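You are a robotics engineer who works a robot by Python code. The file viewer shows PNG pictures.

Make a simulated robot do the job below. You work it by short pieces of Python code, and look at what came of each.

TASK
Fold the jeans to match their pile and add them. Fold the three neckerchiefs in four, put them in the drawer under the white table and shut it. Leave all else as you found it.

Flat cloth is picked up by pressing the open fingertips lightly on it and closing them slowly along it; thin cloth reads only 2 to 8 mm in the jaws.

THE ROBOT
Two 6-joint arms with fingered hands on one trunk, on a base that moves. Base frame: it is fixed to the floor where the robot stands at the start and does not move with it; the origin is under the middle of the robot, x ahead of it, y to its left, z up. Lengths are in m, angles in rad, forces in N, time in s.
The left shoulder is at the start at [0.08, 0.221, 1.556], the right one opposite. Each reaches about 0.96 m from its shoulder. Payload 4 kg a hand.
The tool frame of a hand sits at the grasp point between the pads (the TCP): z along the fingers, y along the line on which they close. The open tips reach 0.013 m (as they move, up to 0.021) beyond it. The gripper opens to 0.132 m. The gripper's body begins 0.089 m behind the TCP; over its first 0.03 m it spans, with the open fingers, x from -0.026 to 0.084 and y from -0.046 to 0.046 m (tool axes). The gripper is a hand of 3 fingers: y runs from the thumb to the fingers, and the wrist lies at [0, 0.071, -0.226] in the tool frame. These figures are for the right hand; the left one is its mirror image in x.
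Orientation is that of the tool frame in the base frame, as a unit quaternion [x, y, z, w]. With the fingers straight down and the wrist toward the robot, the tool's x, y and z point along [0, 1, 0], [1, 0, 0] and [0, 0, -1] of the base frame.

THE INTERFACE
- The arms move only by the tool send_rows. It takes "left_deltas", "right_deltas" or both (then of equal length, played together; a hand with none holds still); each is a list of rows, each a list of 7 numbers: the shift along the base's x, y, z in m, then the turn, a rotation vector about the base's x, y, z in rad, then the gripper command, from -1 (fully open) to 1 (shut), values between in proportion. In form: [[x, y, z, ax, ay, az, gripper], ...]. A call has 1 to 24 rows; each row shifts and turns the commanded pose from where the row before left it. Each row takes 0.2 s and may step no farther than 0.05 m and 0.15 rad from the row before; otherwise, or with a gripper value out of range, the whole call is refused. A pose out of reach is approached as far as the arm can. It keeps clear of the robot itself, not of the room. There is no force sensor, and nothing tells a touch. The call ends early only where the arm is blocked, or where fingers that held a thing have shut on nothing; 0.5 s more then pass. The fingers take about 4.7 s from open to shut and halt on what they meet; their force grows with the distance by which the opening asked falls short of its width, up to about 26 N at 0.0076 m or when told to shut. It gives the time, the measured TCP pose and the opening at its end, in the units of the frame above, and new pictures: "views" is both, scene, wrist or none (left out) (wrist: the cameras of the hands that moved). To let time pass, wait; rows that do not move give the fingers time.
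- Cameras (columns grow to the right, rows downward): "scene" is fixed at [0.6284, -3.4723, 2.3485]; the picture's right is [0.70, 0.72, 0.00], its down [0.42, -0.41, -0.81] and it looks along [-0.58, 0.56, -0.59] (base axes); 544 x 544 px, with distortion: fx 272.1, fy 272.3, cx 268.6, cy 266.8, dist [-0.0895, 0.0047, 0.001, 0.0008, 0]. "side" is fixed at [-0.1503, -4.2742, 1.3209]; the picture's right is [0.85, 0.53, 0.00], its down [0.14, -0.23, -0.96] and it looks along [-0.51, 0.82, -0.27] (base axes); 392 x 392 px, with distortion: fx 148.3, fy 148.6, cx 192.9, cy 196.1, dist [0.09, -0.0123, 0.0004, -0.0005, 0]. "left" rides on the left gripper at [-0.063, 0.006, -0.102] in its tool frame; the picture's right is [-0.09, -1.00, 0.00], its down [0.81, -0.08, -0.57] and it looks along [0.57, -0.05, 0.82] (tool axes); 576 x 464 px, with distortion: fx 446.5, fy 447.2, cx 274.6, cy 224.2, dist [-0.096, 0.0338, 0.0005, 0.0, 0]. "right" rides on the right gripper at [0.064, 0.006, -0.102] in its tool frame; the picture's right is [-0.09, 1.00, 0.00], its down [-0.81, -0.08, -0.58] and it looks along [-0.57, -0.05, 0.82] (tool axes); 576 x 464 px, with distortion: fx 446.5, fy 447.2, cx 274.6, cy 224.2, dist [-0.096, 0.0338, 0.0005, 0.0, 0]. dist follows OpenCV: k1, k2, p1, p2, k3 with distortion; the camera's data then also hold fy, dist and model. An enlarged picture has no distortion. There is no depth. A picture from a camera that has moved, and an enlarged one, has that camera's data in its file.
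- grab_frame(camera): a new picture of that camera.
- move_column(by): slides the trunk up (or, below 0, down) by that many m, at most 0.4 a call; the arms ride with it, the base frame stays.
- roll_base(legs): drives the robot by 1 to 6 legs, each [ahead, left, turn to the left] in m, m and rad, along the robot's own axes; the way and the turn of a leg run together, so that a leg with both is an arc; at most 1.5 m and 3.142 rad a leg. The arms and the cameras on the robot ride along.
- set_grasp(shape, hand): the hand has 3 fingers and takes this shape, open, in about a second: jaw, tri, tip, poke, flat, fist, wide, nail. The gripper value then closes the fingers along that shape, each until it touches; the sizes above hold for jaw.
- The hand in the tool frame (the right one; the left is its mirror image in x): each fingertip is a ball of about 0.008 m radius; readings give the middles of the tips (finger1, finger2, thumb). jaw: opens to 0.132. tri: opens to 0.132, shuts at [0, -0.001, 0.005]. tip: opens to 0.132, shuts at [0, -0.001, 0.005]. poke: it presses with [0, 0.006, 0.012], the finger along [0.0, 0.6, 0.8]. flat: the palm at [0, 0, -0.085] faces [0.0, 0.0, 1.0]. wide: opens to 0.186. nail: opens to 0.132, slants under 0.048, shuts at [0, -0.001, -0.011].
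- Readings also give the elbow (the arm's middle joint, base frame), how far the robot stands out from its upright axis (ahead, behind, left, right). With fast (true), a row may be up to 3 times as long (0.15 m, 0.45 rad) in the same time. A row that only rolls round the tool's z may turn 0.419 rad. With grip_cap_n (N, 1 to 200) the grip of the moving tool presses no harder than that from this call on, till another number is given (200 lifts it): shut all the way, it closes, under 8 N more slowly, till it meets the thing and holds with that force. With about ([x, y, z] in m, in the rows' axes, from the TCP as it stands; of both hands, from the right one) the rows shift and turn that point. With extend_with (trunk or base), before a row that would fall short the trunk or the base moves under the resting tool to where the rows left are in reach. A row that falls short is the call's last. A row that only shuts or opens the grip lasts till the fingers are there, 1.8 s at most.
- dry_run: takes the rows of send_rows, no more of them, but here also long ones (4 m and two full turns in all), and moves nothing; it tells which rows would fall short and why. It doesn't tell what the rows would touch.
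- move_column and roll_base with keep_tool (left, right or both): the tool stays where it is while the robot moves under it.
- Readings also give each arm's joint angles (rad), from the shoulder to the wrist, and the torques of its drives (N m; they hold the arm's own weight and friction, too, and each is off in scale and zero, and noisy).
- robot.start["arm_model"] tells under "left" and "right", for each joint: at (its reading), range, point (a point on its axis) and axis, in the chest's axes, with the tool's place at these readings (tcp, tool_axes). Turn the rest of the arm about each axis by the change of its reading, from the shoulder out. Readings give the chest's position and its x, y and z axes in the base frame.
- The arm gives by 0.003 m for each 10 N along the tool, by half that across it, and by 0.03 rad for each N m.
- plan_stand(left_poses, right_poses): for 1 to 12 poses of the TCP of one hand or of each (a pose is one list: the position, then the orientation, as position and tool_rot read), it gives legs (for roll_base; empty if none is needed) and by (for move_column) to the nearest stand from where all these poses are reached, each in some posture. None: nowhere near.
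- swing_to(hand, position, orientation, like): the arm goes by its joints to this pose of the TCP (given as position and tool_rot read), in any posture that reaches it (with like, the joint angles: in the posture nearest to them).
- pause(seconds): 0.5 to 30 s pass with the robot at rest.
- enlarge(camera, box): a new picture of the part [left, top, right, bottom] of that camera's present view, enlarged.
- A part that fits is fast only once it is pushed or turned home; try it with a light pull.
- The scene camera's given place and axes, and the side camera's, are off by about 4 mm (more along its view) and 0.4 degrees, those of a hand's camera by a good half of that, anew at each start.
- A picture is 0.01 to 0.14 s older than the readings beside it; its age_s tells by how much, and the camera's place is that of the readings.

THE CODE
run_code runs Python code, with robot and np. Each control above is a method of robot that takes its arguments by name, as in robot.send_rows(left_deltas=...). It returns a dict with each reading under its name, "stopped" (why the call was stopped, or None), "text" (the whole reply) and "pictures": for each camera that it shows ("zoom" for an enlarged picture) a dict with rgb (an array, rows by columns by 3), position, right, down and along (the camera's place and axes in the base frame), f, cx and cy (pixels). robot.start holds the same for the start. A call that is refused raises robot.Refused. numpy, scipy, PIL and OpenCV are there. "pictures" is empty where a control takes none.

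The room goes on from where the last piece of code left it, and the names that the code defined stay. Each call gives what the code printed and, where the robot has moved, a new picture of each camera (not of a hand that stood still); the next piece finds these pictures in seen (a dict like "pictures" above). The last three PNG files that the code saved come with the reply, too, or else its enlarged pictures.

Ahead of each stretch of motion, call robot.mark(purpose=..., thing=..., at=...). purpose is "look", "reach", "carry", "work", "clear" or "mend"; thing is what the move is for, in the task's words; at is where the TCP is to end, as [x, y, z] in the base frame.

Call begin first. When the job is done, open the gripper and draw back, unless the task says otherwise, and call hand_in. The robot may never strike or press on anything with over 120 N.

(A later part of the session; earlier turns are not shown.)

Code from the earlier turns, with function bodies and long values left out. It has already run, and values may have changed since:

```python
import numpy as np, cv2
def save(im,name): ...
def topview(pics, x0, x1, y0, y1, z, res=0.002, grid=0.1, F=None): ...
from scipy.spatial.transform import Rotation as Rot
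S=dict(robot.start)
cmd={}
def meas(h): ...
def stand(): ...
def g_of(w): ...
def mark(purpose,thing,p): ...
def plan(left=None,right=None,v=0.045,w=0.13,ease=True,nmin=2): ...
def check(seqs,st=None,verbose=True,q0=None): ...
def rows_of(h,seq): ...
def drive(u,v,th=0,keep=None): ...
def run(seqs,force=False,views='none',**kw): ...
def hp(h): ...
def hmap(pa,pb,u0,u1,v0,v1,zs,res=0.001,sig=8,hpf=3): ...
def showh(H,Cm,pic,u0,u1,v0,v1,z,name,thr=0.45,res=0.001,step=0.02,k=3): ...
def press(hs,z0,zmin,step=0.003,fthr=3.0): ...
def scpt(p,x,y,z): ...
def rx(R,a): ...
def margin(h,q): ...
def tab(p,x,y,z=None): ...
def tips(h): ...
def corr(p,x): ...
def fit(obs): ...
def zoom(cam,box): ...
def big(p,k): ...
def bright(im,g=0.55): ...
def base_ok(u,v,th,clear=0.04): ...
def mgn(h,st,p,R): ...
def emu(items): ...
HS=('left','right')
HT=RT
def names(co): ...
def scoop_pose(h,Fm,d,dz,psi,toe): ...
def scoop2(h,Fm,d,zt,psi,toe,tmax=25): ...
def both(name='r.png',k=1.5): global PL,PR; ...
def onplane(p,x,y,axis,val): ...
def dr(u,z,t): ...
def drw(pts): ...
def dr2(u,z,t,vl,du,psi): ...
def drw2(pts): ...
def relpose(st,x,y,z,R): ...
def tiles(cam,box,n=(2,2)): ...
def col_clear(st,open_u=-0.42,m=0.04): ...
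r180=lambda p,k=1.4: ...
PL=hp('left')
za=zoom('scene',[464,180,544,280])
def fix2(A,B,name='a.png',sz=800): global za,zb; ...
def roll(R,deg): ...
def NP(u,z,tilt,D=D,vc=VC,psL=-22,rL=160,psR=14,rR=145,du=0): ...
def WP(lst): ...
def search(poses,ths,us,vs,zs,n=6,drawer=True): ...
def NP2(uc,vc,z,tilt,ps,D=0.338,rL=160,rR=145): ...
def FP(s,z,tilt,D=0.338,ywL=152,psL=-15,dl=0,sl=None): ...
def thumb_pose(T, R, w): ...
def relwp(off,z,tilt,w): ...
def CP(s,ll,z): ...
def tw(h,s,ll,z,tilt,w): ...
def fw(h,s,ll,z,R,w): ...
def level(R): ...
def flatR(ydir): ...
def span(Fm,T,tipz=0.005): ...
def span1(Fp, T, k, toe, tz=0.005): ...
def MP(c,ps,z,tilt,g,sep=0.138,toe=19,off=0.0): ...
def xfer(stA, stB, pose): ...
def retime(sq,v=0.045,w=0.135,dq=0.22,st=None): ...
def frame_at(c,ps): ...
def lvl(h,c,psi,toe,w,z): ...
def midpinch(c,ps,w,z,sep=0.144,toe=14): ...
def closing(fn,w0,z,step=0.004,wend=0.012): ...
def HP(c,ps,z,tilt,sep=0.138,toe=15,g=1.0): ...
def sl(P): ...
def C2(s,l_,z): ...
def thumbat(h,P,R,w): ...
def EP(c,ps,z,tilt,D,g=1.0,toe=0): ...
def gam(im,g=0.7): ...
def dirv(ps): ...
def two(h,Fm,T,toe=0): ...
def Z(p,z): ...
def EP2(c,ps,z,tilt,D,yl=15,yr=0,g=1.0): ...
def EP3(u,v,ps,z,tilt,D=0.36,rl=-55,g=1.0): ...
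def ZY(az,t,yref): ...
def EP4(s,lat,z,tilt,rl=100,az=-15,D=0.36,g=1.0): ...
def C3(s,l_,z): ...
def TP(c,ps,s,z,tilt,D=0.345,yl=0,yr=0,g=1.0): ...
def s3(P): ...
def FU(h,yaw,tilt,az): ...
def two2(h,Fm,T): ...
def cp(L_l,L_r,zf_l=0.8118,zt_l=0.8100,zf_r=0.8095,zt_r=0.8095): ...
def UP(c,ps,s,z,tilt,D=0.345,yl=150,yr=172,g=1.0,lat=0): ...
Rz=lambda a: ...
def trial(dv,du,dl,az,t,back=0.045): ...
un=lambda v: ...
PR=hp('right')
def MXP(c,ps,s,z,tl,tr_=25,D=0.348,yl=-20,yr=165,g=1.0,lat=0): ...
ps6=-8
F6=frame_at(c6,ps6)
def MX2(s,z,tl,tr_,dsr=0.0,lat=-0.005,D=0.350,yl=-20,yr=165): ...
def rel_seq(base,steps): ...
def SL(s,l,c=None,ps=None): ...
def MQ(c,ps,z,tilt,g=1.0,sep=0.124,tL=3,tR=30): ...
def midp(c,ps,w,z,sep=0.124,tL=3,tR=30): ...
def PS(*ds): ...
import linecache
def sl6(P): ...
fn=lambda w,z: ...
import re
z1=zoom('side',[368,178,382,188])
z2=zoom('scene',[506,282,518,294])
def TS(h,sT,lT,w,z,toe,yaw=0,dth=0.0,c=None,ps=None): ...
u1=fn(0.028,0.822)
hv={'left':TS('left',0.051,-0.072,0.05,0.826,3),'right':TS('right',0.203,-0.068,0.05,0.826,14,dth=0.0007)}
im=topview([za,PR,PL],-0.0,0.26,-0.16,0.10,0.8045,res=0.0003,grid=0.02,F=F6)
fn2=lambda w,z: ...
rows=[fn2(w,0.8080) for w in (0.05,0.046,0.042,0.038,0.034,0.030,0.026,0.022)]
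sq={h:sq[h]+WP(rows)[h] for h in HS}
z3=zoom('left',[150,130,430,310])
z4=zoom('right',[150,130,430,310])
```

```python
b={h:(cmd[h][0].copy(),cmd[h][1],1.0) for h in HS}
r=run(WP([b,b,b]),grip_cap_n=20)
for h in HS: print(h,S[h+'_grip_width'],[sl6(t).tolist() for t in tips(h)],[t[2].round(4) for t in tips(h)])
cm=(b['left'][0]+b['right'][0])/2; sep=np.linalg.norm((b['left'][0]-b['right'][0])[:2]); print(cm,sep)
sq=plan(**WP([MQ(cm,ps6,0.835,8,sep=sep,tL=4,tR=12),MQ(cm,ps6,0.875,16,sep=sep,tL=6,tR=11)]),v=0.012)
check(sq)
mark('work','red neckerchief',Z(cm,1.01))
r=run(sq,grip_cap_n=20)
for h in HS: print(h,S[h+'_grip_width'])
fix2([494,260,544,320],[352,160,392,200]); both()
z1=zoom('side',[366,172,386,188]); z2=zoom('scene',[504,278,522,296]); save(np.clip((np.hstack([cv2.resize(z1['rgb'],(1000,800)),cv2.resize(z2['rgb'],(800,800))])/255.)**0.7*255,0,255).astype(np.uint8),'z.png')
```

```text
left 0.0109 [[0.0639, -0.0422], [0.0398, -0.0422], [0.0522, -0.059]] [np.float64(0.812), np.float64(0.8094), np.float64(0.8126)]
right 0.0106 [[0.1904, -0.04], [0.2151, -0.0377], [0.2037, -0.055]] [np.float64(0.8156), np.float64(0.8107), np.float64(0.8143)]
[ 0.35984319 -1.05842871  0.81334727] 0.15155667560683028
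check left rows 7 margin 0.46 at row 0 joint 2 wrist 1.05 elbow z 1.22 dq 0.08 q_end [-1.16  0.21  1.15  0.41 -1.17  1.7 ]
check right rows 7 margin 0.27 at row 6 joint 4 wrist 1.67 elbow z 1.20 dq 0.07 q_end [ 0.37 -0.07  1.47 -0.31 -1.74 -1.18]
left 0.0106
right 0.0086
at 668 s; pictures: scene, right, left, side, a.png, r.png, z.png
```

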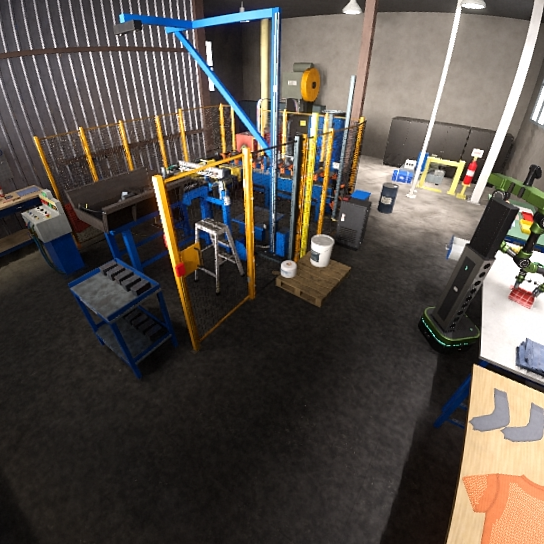

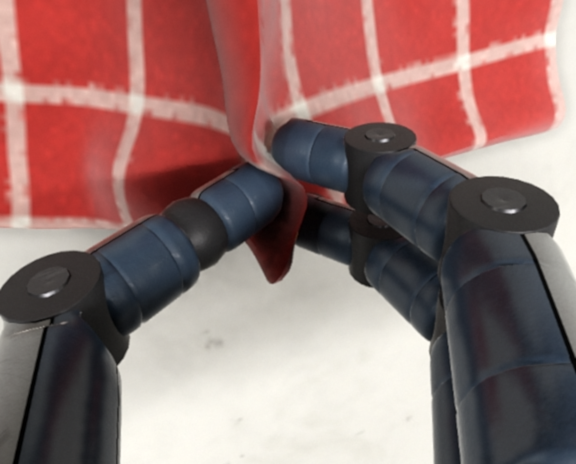

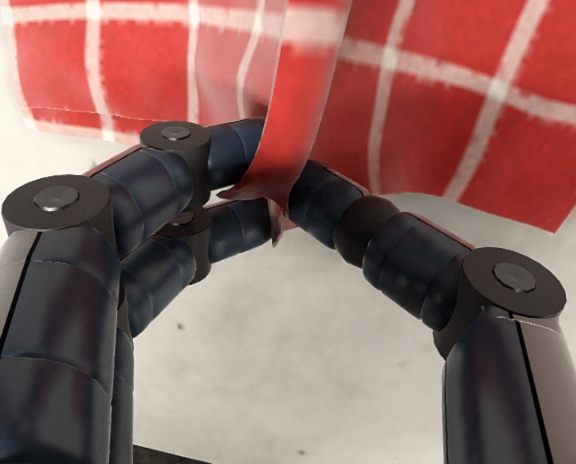

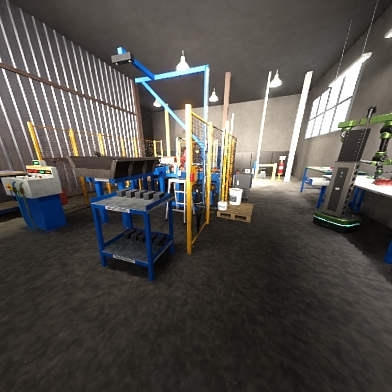

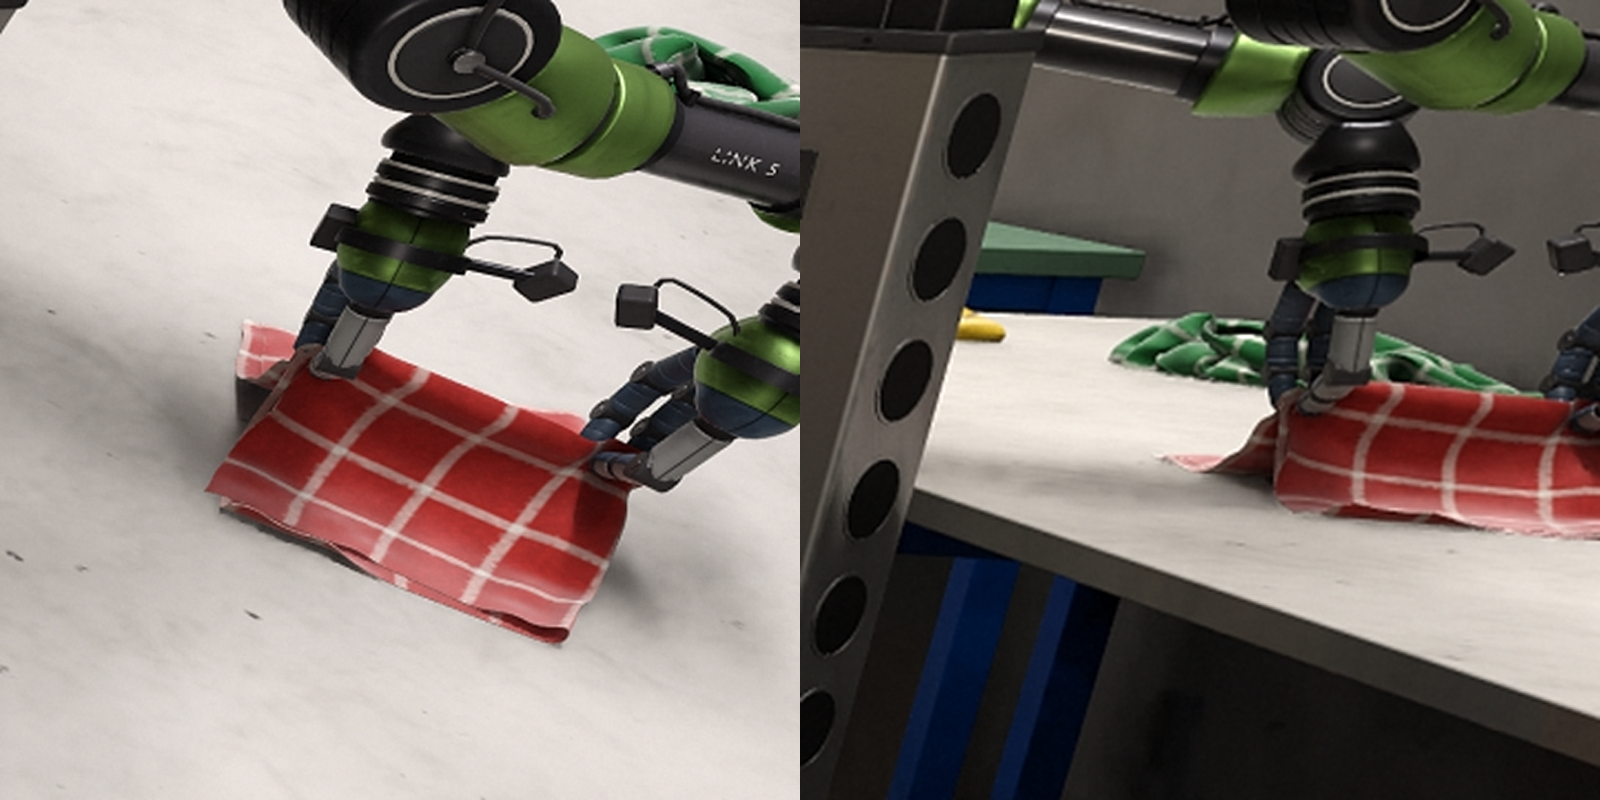

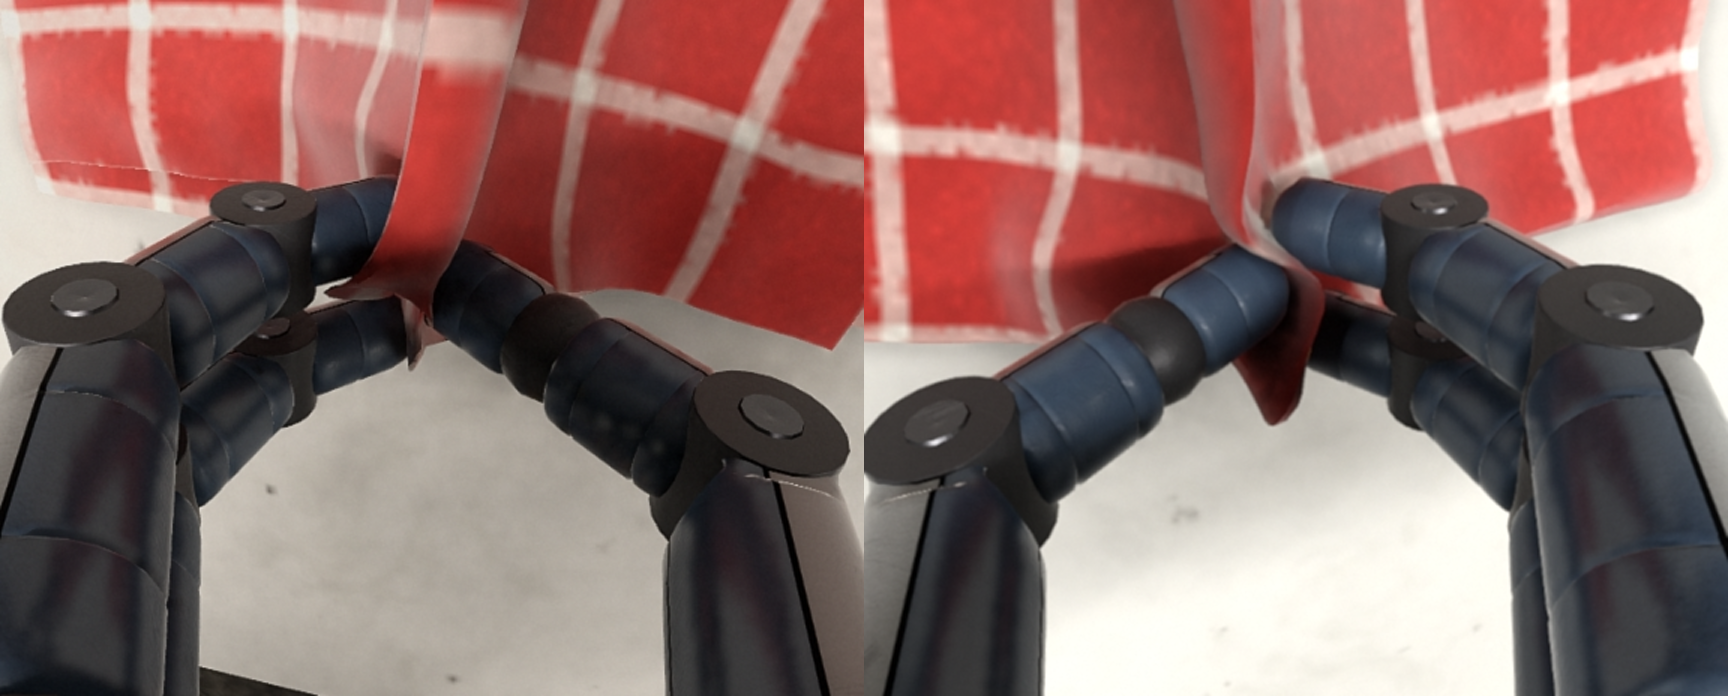

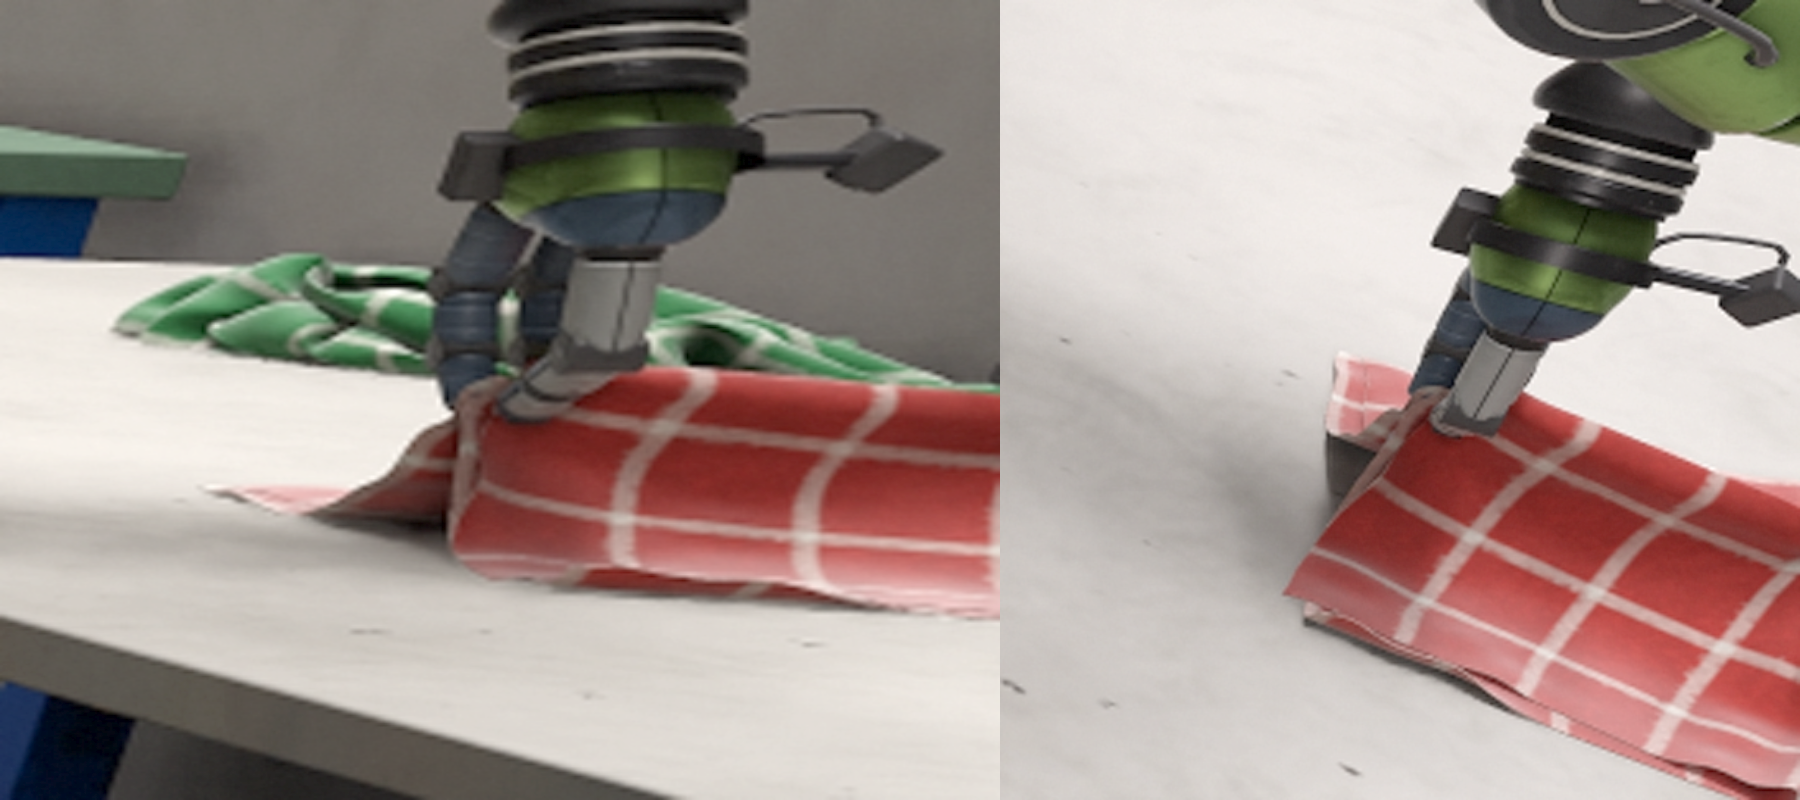

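```python
st=stand()
for tl in (25,35,45,55):
    m=MQ(cm,ps6,1.015,tl,sep=sep,tL=7,tR=8); print(tl,[round(float(mgn(h,st,*m[h][:2])[0]),2) for h in HS])
cu=-0.145
for zc in (1.40,1.43,1.46):
    dz=1.578-zc
    poses=PS(MQ((cu,-0.12),0,1.015-dz,42,sep=sep,tL=7,tR=7),MQ((cu,-0.14),0,0.82,35,sep=sep,tL=7,tR=7),MQ((cu,-0.31),0,0.67,22,sep=sep,tL=7,tR=7))
    print(zc); res=search(poses,[60,70,80,90],[-0.15,-0.2,-0.25,-0.3,-0.35],[-0.66,-0.70,-0.74,-0.78],[zc],n=4)
```

```text
25 [0.43, 0.0]
35 [0.4, 0.1]
45 [0.38, 0.18]
55 [0.37, 0.24]
1.4
(0.35, -0.35, -0.78, 70, 1.4, array([0.42, 0.49, 0.35, 0.4 , 0.54, 0.45]))
(0.32, -0.25, -0.78, 80, 1.4, array([0.4 , 0.41, 0.32, 0.32, 0.48, 0.4 ]))
(0.31, -0.35, -0.74, 70, 1.4, array([0.39, 0.4 , 0.31, 0.32, 0.54, 0.39]))
(0.31, -0.3, -0.78, 80, 1.4, array([0.44, 0.4 , 0.36, 0.31, 0.52, 0.39]))
1.43
(0.4, -0.25, -0.78, 80, 1.43, array([0.4 , 0.41, 0.41, 0.42, 0.58, 0.52]))
(0.4, -0.3, -0.78, 80, 1.43, array([0.44, 0.4 , 0.45, 0.41, 0.59, 0.51]))
(0.4, -0.35, -0.78, 80, 1.43, array([0.49, 0.4 , 0.51, 0.41, 0.41, 0.51]))
(0.39, -0.35, -0.74, 70, 1.43, array([0.39, 0.4 , 0.4 , 0.41, 0.6 , 0.51]))
1.46
(0.4, -0.25, -0.78, 80, 1.46, array([0.4 , 0.41, 0.5 , 0.52, 0.54, 0.43]))
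(0.39, -0.35, -0.74, 70, 1.46, array([0.39, 0.4 , 0.49, 0.52, 0.58, 0.39]))
(0.39, -0.15, -0.78, 90, 1.46, array([0.39, 0.39, 0.49, 0.49, 0.54, 0.56]))
(0.38, -0.3, -0.78, 80, 1.46, array([0.44, 0.4 , 0.55, 0.51, 0.38, 0.43]))
at 668 s; pictures: none, as the robot has not moved
```

```python
sq=plan(**WP([MQ(cm,ps6,0.94,32,sep=sep,tL=7,tR=9),MQ(cm,ps6,1.018,50,sep=sep,tL=7,tR=8)]),v=0.02,w=0.1)
check(sq)
r=run(sq,grip_cap_n=20)
for h in HS: print(h,S[h+'_grip_width'])
fix2([494,250,544,315],[352,150,392,195]); both()
```

```text
check left rows 9 margin 0.36 at row 8 joint 4 wrist 1.20 elbow z 1.22 dq 0.09 q_end [-1.42  0.31  1.33 -0.19 -1.64  2.04]
check right rows 9 margin 0.20 at row 8 joint 4 wrist 1.73 elbow z 1.20 dq 0.09 q_end [ 0.76 -0.23  1.94  0.18 -1.8  -1.55]
left hand would fall short: row 3, 4, 5, 6, 7, 8, 9 (row 3: the arm would meet the other arm; short by 0.006 m and 0.017 rad; no clear posture reaches the last pose from here; it does with the base -0.071 m ahead and -0.071 to the left; with extend_with the robot looks for a place from which the rows are in reach)
left fingertips at the last pose, as now bent (base frame): [[0.987, -0.653, 1.024], [0.963, -0.652, 1.022], [0.975, -0.665, 1.012]]
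right fingertips at the last pose, as now bent (base frame): [[1.114, -0.644, 1.023], [1.137, -0.64, 1.022], [1.126, -0.654, 1.012]]
Traceback (most recent call last):
  File "code289", line 3, in <module>
    r=run(sq,grip_cap_n=20)
  File "code30", line 17, in run
    if 'short by' in d['text']: print(d['text']); raise RuntimeError('dry run falls short')
                                                  ^^^^^^^^^^^^^^^^^^^^^^^^^^^^^^^^^^^^^^^^^
RuntimeError: dry run falls short
at 668 s; pictures: scene, side
```

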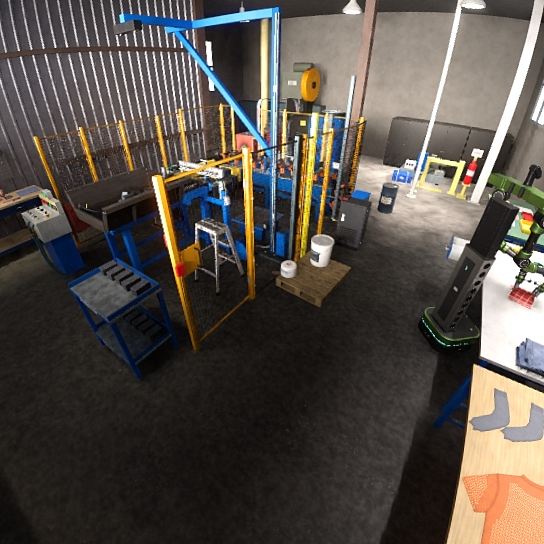

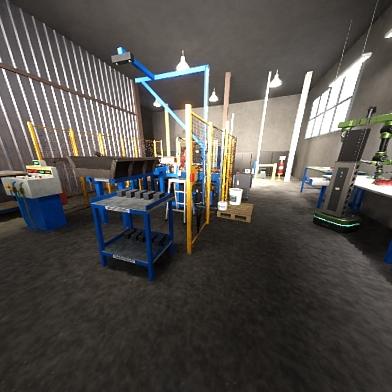

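```python
def dry(sq):
    d=robot.dry_run(**{h+'_deltas':rows_of(h,s[:24]) for h,s in sq.items()})['text']
    return [l[:130] for l in d.split('\n') if 'short' in l]
def MQ2(c,ps,z,tl,tr_,sep,tL,tR,g=1.0):
    dd=dirv(ps); q=np.array([c[0],c[1],z])
    return {'left':(q-dd*sep/2,HT('left',ps+90,tl,tL),g),'right':(q+dd*sep/2,HT('right',ps+90,tr_,tR),g)}
for tL,tR in [(8,9),(9,10),(10,11),(12,12)]:
    sq=plan(**WP([MQ(cm,ps6,0.94,32,sep=sep,tL=tL,tR=tR),MQ(cm,ps6,1.018,50,sep=sep,tL=tL,tR=tR)]),v=0.02,w=0.1)
    print(tL,tR,dry(sq))
for tl,tr_,tL,tR in [(30,55,7,8),(30,55,4,5),(25,55,2,2)]:
    sq=plan(**WP([MQ2(cm,ps6,0.94,tl*0.6,tr_*0.8,sep,7,10),MQ2(cm,ps6,1.018,tl,tr_,sep,tL,tR)]),v=0.02,w=0.1)
    print(tl,tr_,tL,tR,dry(sq))
```

```text
8 9 ['left hand would fall short: row 3, 4, 5, 6, 7, 8, 9 (row 3: the arm would meet the other arm; short by 0.004 m and 0.017 rad; no c']
9 10 ['left hand would fall short: row 3, 4, 5, 6, 7, 8, 9 (row 3: the arm would meet the other arm; short by 0.003 m and 0.017 rad; no c']
10 11 ['left hand would fall short: row 3, 4, 5, 6, 7, 8, 9 (row 3: the arm would meet the other arm; short by 0.003 m and 0.017 rad; no c']
12 12 ['left hand would fall short: row 3, 4, 5, 6, 7, 8, 9 (row 3: the arm would meet the other arm; short by 0.003 m and 0.017 rad; no c']
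30 55 7 8 []
30 55 4 5 []
25 55 2 2 []
at 668 s; pictures: scene, side
```

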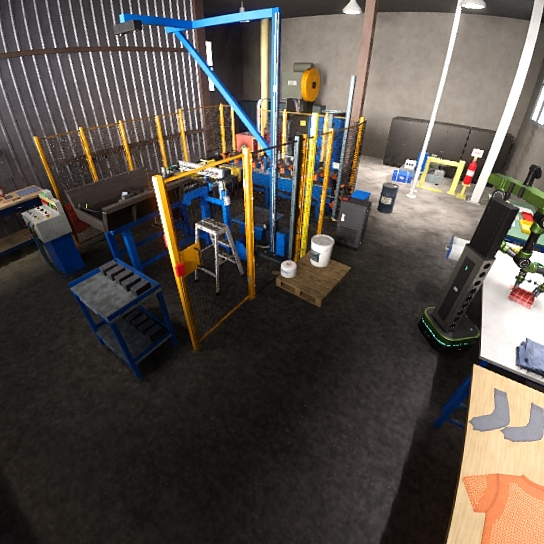

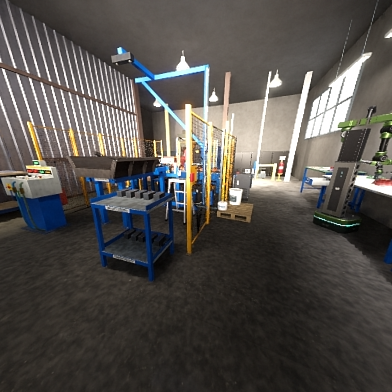

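```python
sq=plan(**WP([MQ2(cm,ps6,0.94,20,38,sep,7,10),MQ2(cm,ps6,1.018,32,52,sep,6,8)]),v=0.02,w=0.1)
check(sq); print(dry(sq))
r=run(sq,grip_cap_n=20)
for h in HS: print(h,S[h+'_grip_width'])
fix2([494,250,544,315],[352,150,392,195]); both()
```

```text
check left rows 9 margin 0.39 at row 8 joint 4 wrist 1.20 elbow z 1.22 dq 0.07 q_end [-1.29  0.23  1.53  0.1  -1.62  1.96]
check right rows 9 margin 0.22 at row 8 joint 4 wrist 1.69 elbow z 1.20 dq 0.08 q_end [ 0.79 -0.23  1.93  0.21 -1.79 -1.57]
[]
left 0.0106
right 0.0085
at 673 s; pictures: scene, right, left, side, a.png, r.png
```

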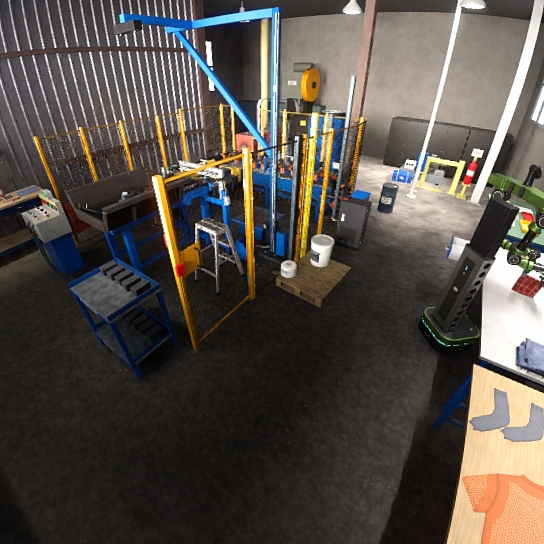

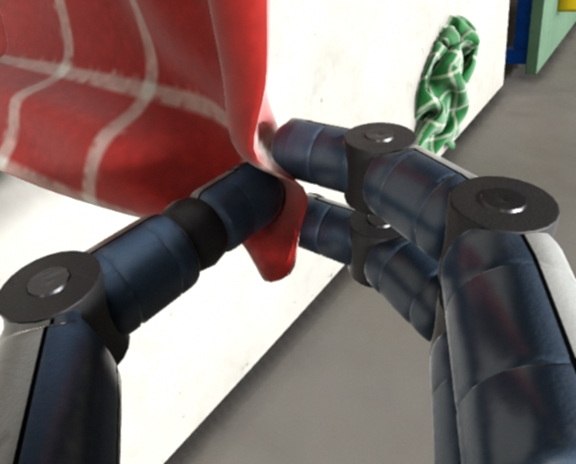

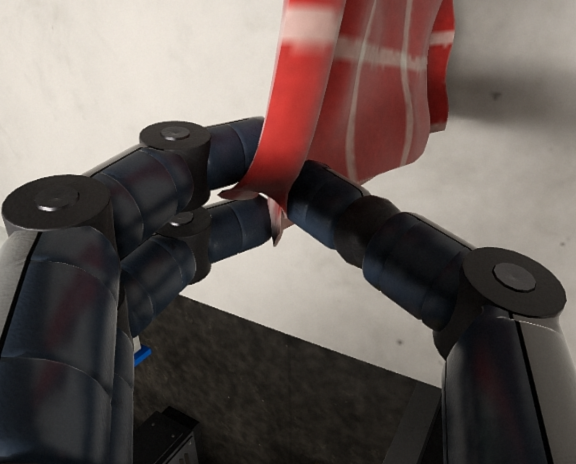

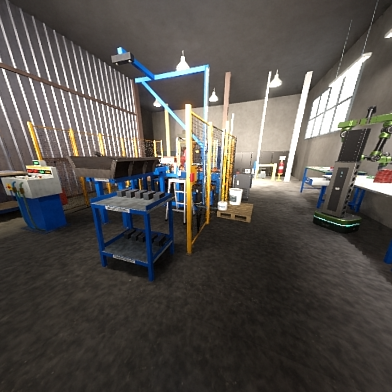

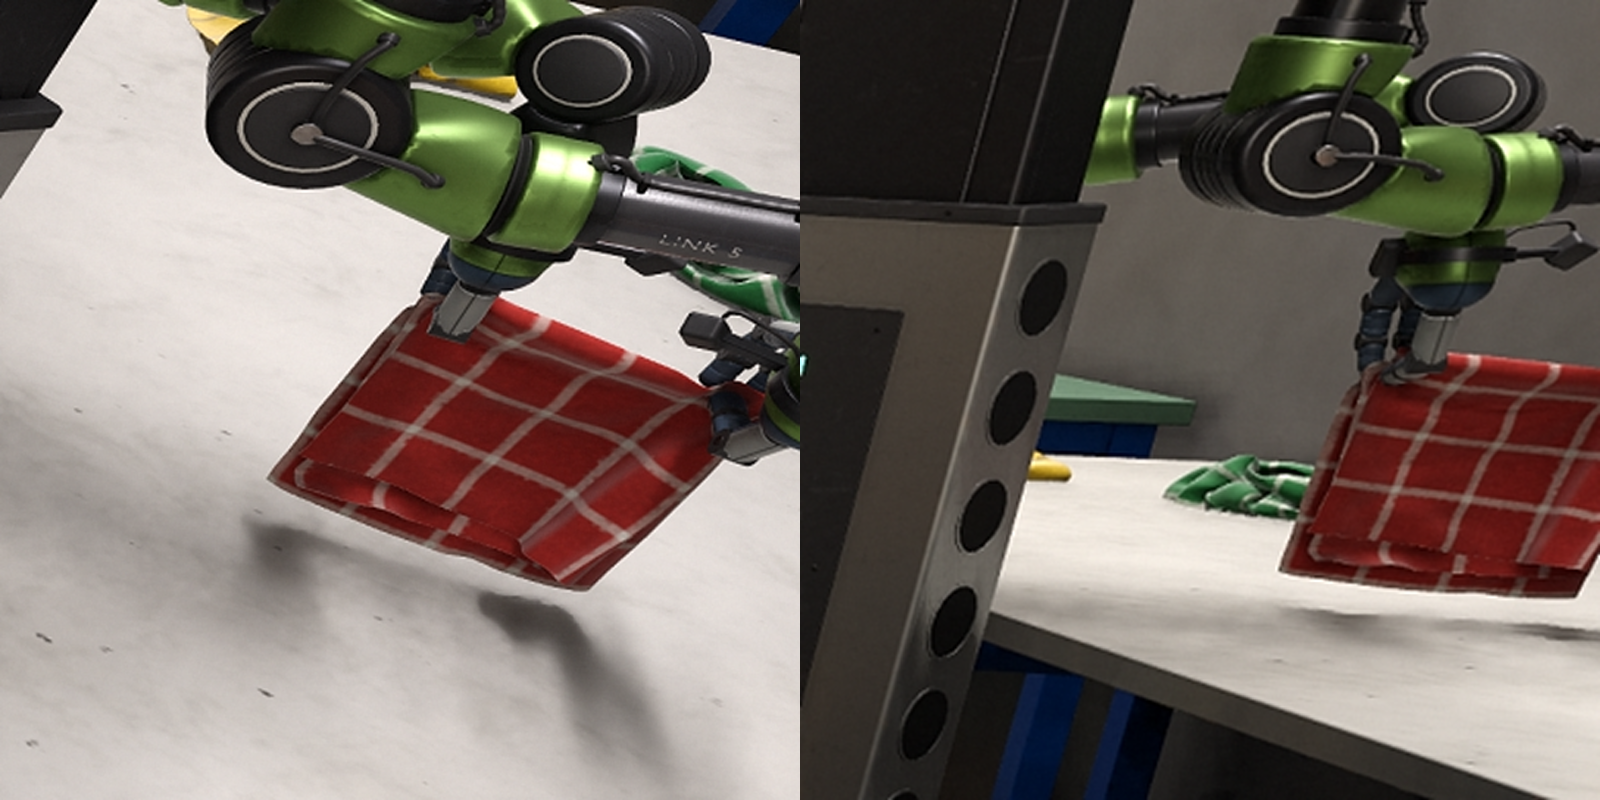

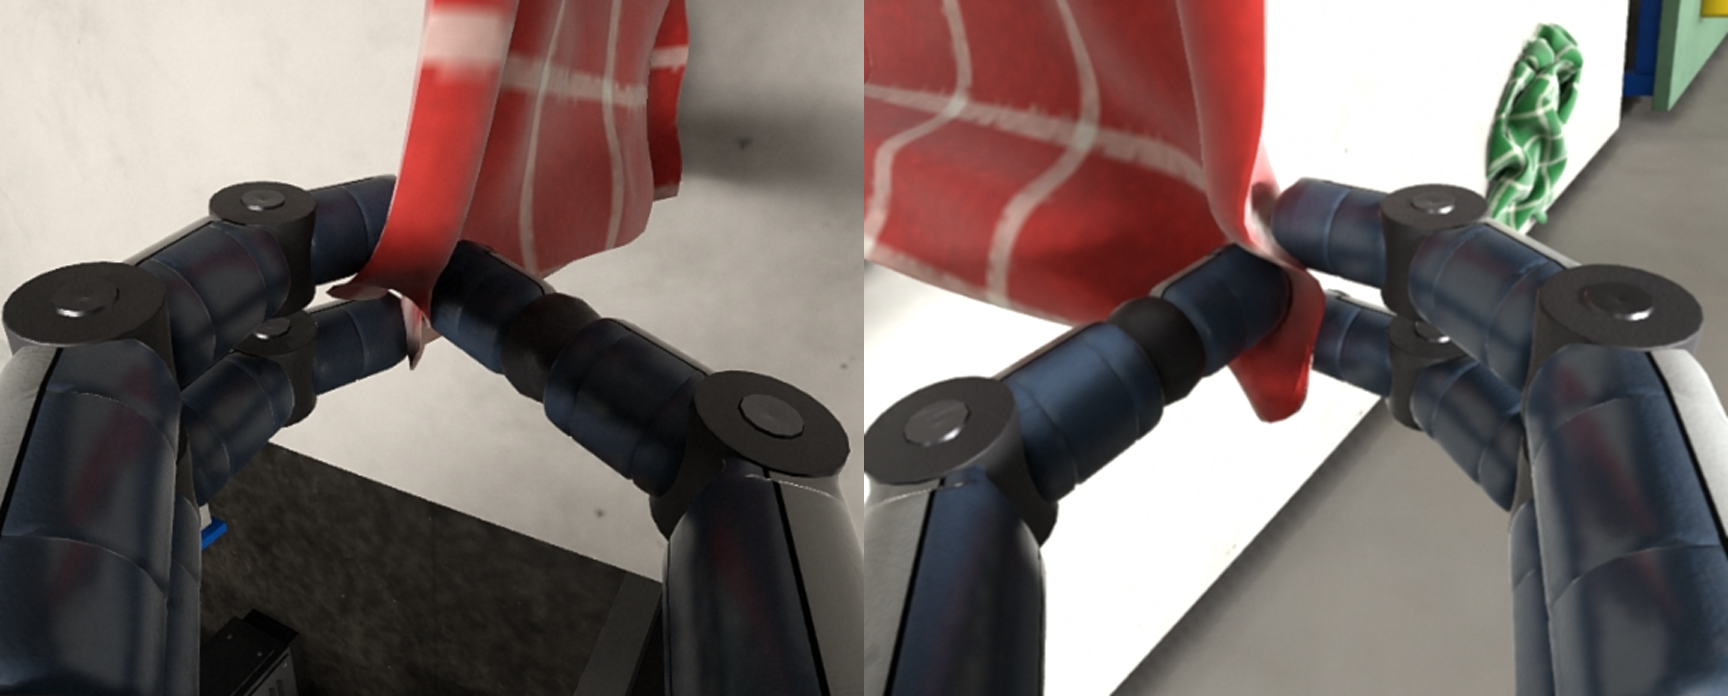

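```python
stD=(-0.22,-0.79,np.radians(80))
# check the arc for the column against the table edge
st=stand()
def arc(st,goal,n=12):
    d=(Rot.from_euler('z',-st[2]).as_matrix()@np.array([goal[0]-st[0],goal[1]-st[1],0]))[:2]; a=goal[2]-st[2]
    def Vm(a): return np.array([[np.sin(a),-(1-np.cos(a))],[1-np.cos(a),np.sin(a)]])/a if abs(a)>1e-4 else np.eye(2)
    d=np.linalg.solve(Vm(a),d); out=[]
    for f in np.linspace(0,1,n):
        e=Vm(a*f)@(d*f); c,s=np.cos(st[2]),np.sin(st[2]); out.append((st[0]+c*e[0]-s*e[1],st[1]+s*e[0]+c*e[1],st[2]+a*f))
    return out
print([(base_ok(*s,clear=0.03),col_clear(s,-0.36)) for s in arc(st,stD)])
mark('carry','red neckerchief',[-0.145,-0.31,0.67])
r=drive(*stD); print(stand(),r.get('stopped'))
for h in HS: print(h,meas(h)[0].round(3),S[h+'_grip_width'])
z1=zoom('scene',[440,220,500,280]); z2=zoom('side',[325,160,365,200]); z1=big(z1,800/z1['rgb'].shape[0]); z2=big(z2,800/z2['rgb'].shape[0])
save(np.hstack([z1['rgb'][:800],z2['rgb'][:800]]),'z.png'); both()
```

```text
[(True, True), (True, True), (True, True), (True, True), (True, True), (True, True), (True, True), (True, True), (True, True), (True, True), (True, True), (True, True)]
(np.float64(-0.21758089355434904), np.float64(-0.7884198848076392), np.float64(1.390763537245054), 1.5781) None
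left [ 0.03  -0.563  1.018] 0.0106
right [ 0.16  -0.486  1.018] 0.0085
at 679 s; pictures: scene, right, left, side, z.png, r.png
```

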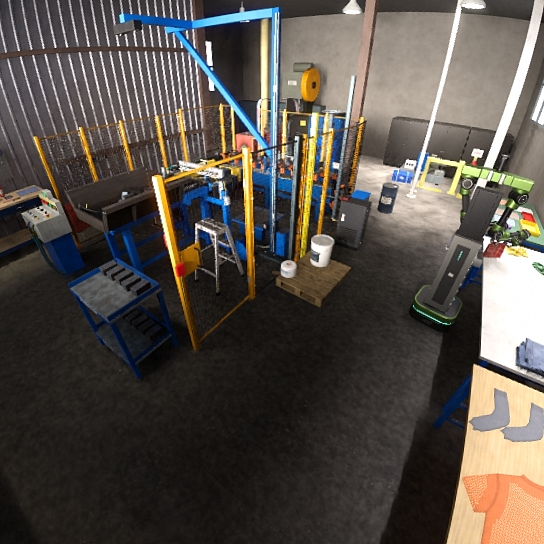

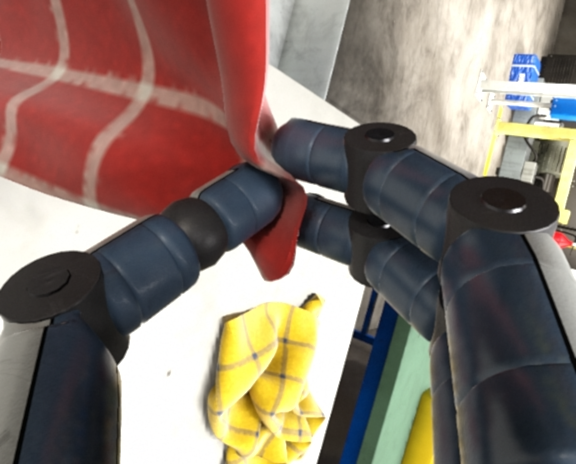

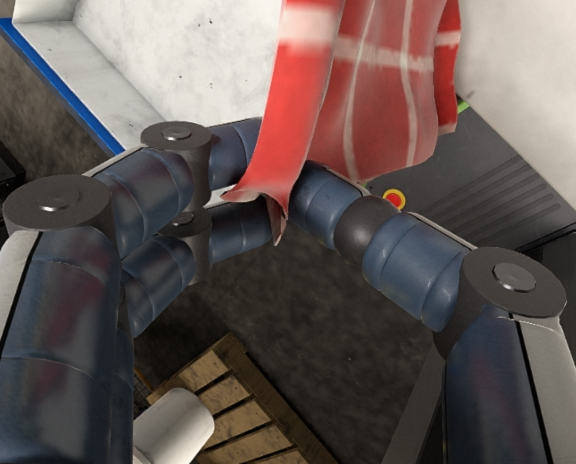

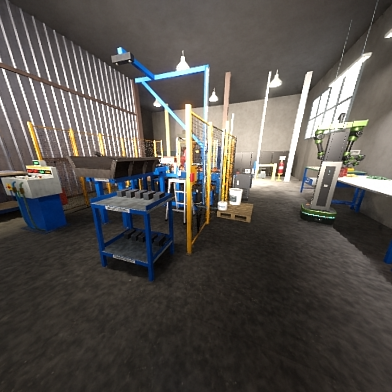

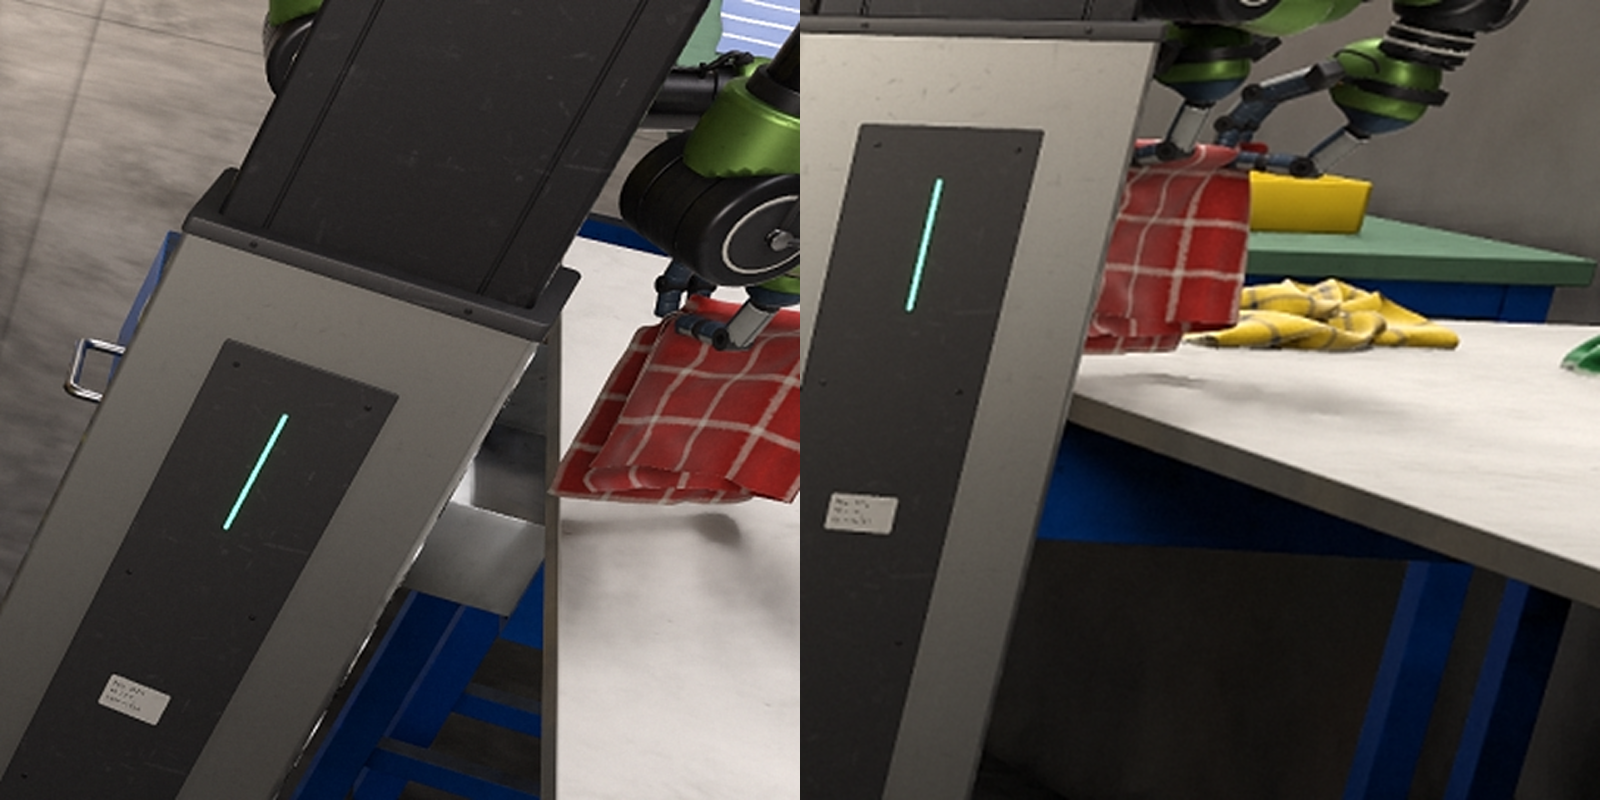

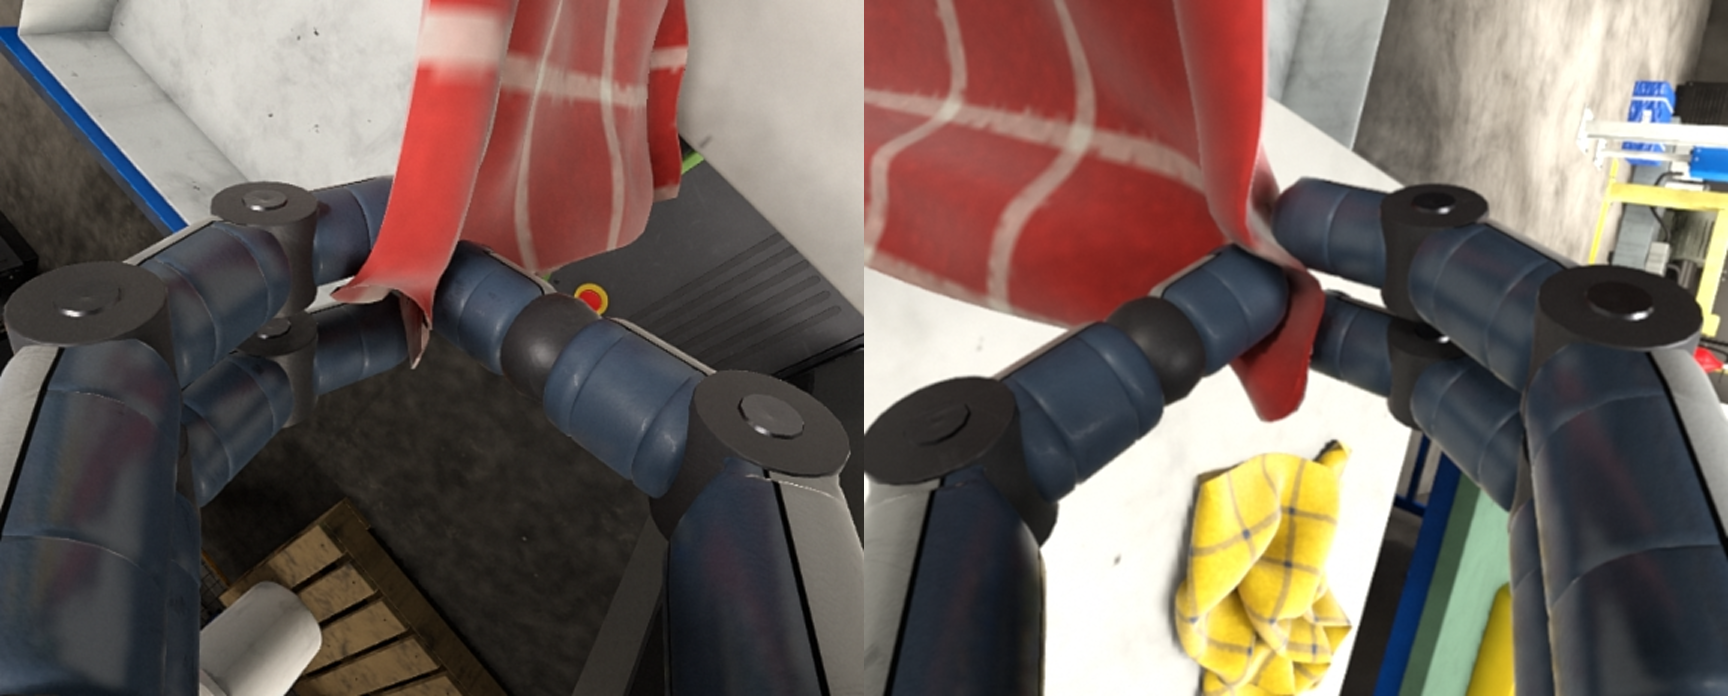

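```python
PLa=big(PL,1.5); PRa=big(PR,1.5)
for z in (0.75,0.76,0.77): print(z,tab(PLa,20,33,z).round(3),tab(PLa,190,222,z).round(3),tab(PLa,2,30,z+0.005).round(3))
for z in (0.63,0.64,0.65,0.66): print(z,tab(PLa,110,33,z).round(3),tab(PLa,235,183,z).round(3))
c0=(cmd['left'][0]+cmd['right'][0])/2; d0=cmd['right'][0]-cmd['left'][0]; a0=np.degrees(np.arctan2(d0[1],d0[0])); print(c0,a0)
cD=np.array([-0.145,-0.16,0])
path=[MQ2(c0*(1-f)+cD*f,a0*(1-f),1.018,32+4*f,52-2*f,sep,6,8-2*f) for f in (0.25,0.5,0.75,1.0)]
sq=plan(**WP(path),v=0.04,w=0.1); check(sq); print(dry(sq))
```

```text
0.75 [-0.281 -0.076  0.75 ] [-0.282 -0.325  0.75 ] [-0.291 -0.058  0.755]
0.76 [-0.271 -0.09   0.76 ] [-0.271 -0.332  0.76 ] [-0.28  -0.073  0.765]
0.77 [-0.26  -0.104  0.77 ] [-0.261 -0.339  0.77 ] [-0.269 -0.087  0.775]
0.63 [-0.305 -0.051  0.63 ] [-0.321 -0.27   0.63 ]
0.64 [-0.297 -0.062  0.64 ] [-0.312 -0.277  0.64 ]
0.65 [-0.288 -0.073  0.65 ] [-0.304 -0.283  0.65 ]
0.66 [-0.28  -0.084  0.66 ] [-0.295 -0.29   0.66 ]
[ 0.09505429 -0.52438147  1.0183    ] 30.713146191957062
check left rows 13 margin 0.22 at row 9 joint 4 wrist 1.63 elbow z 1.21 dq 0.15 q_end [-0.2   0.24  1.5   0.1  -1.77  0.34]
check right rows 13 margin 0.23 at row 0 joint 4 wrist 1.48 elbow z 1.20 dq 0.16 q_end [-0.31  0.23  1.44  0.06 -1.48  0.06]
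[]
at 679 s; pictures: scene, side
```

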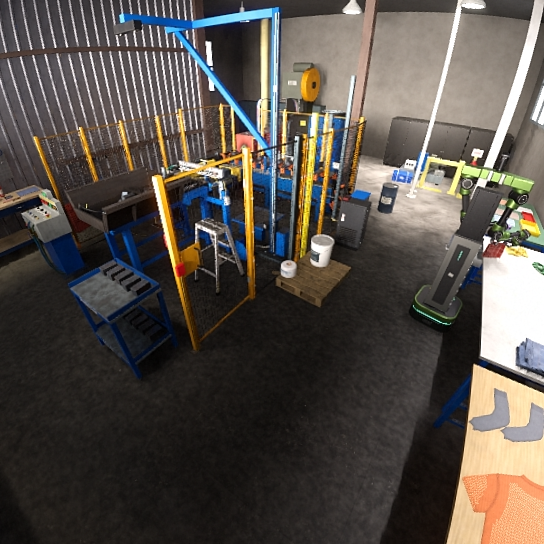

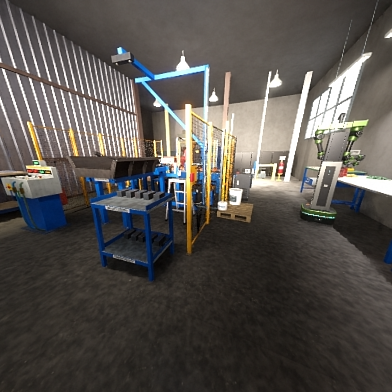

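```python
r=run(sq,grip_cap_n=20)
both()
z1=zoom('scene',[440,205,510,275]); z2=zoom('side',[320,155,365,200]); z1=big(z1,800/z1['rgb'].shape[0]); z2=big(z2,800/z2['rgb'].shape[0])
save(np.hstack([z1['rgb'][:800],z2['rgb'][:800]]),'z.png')
```

```text
at 684 s; pictures: scene, right, left, side, r.png, z.png
```

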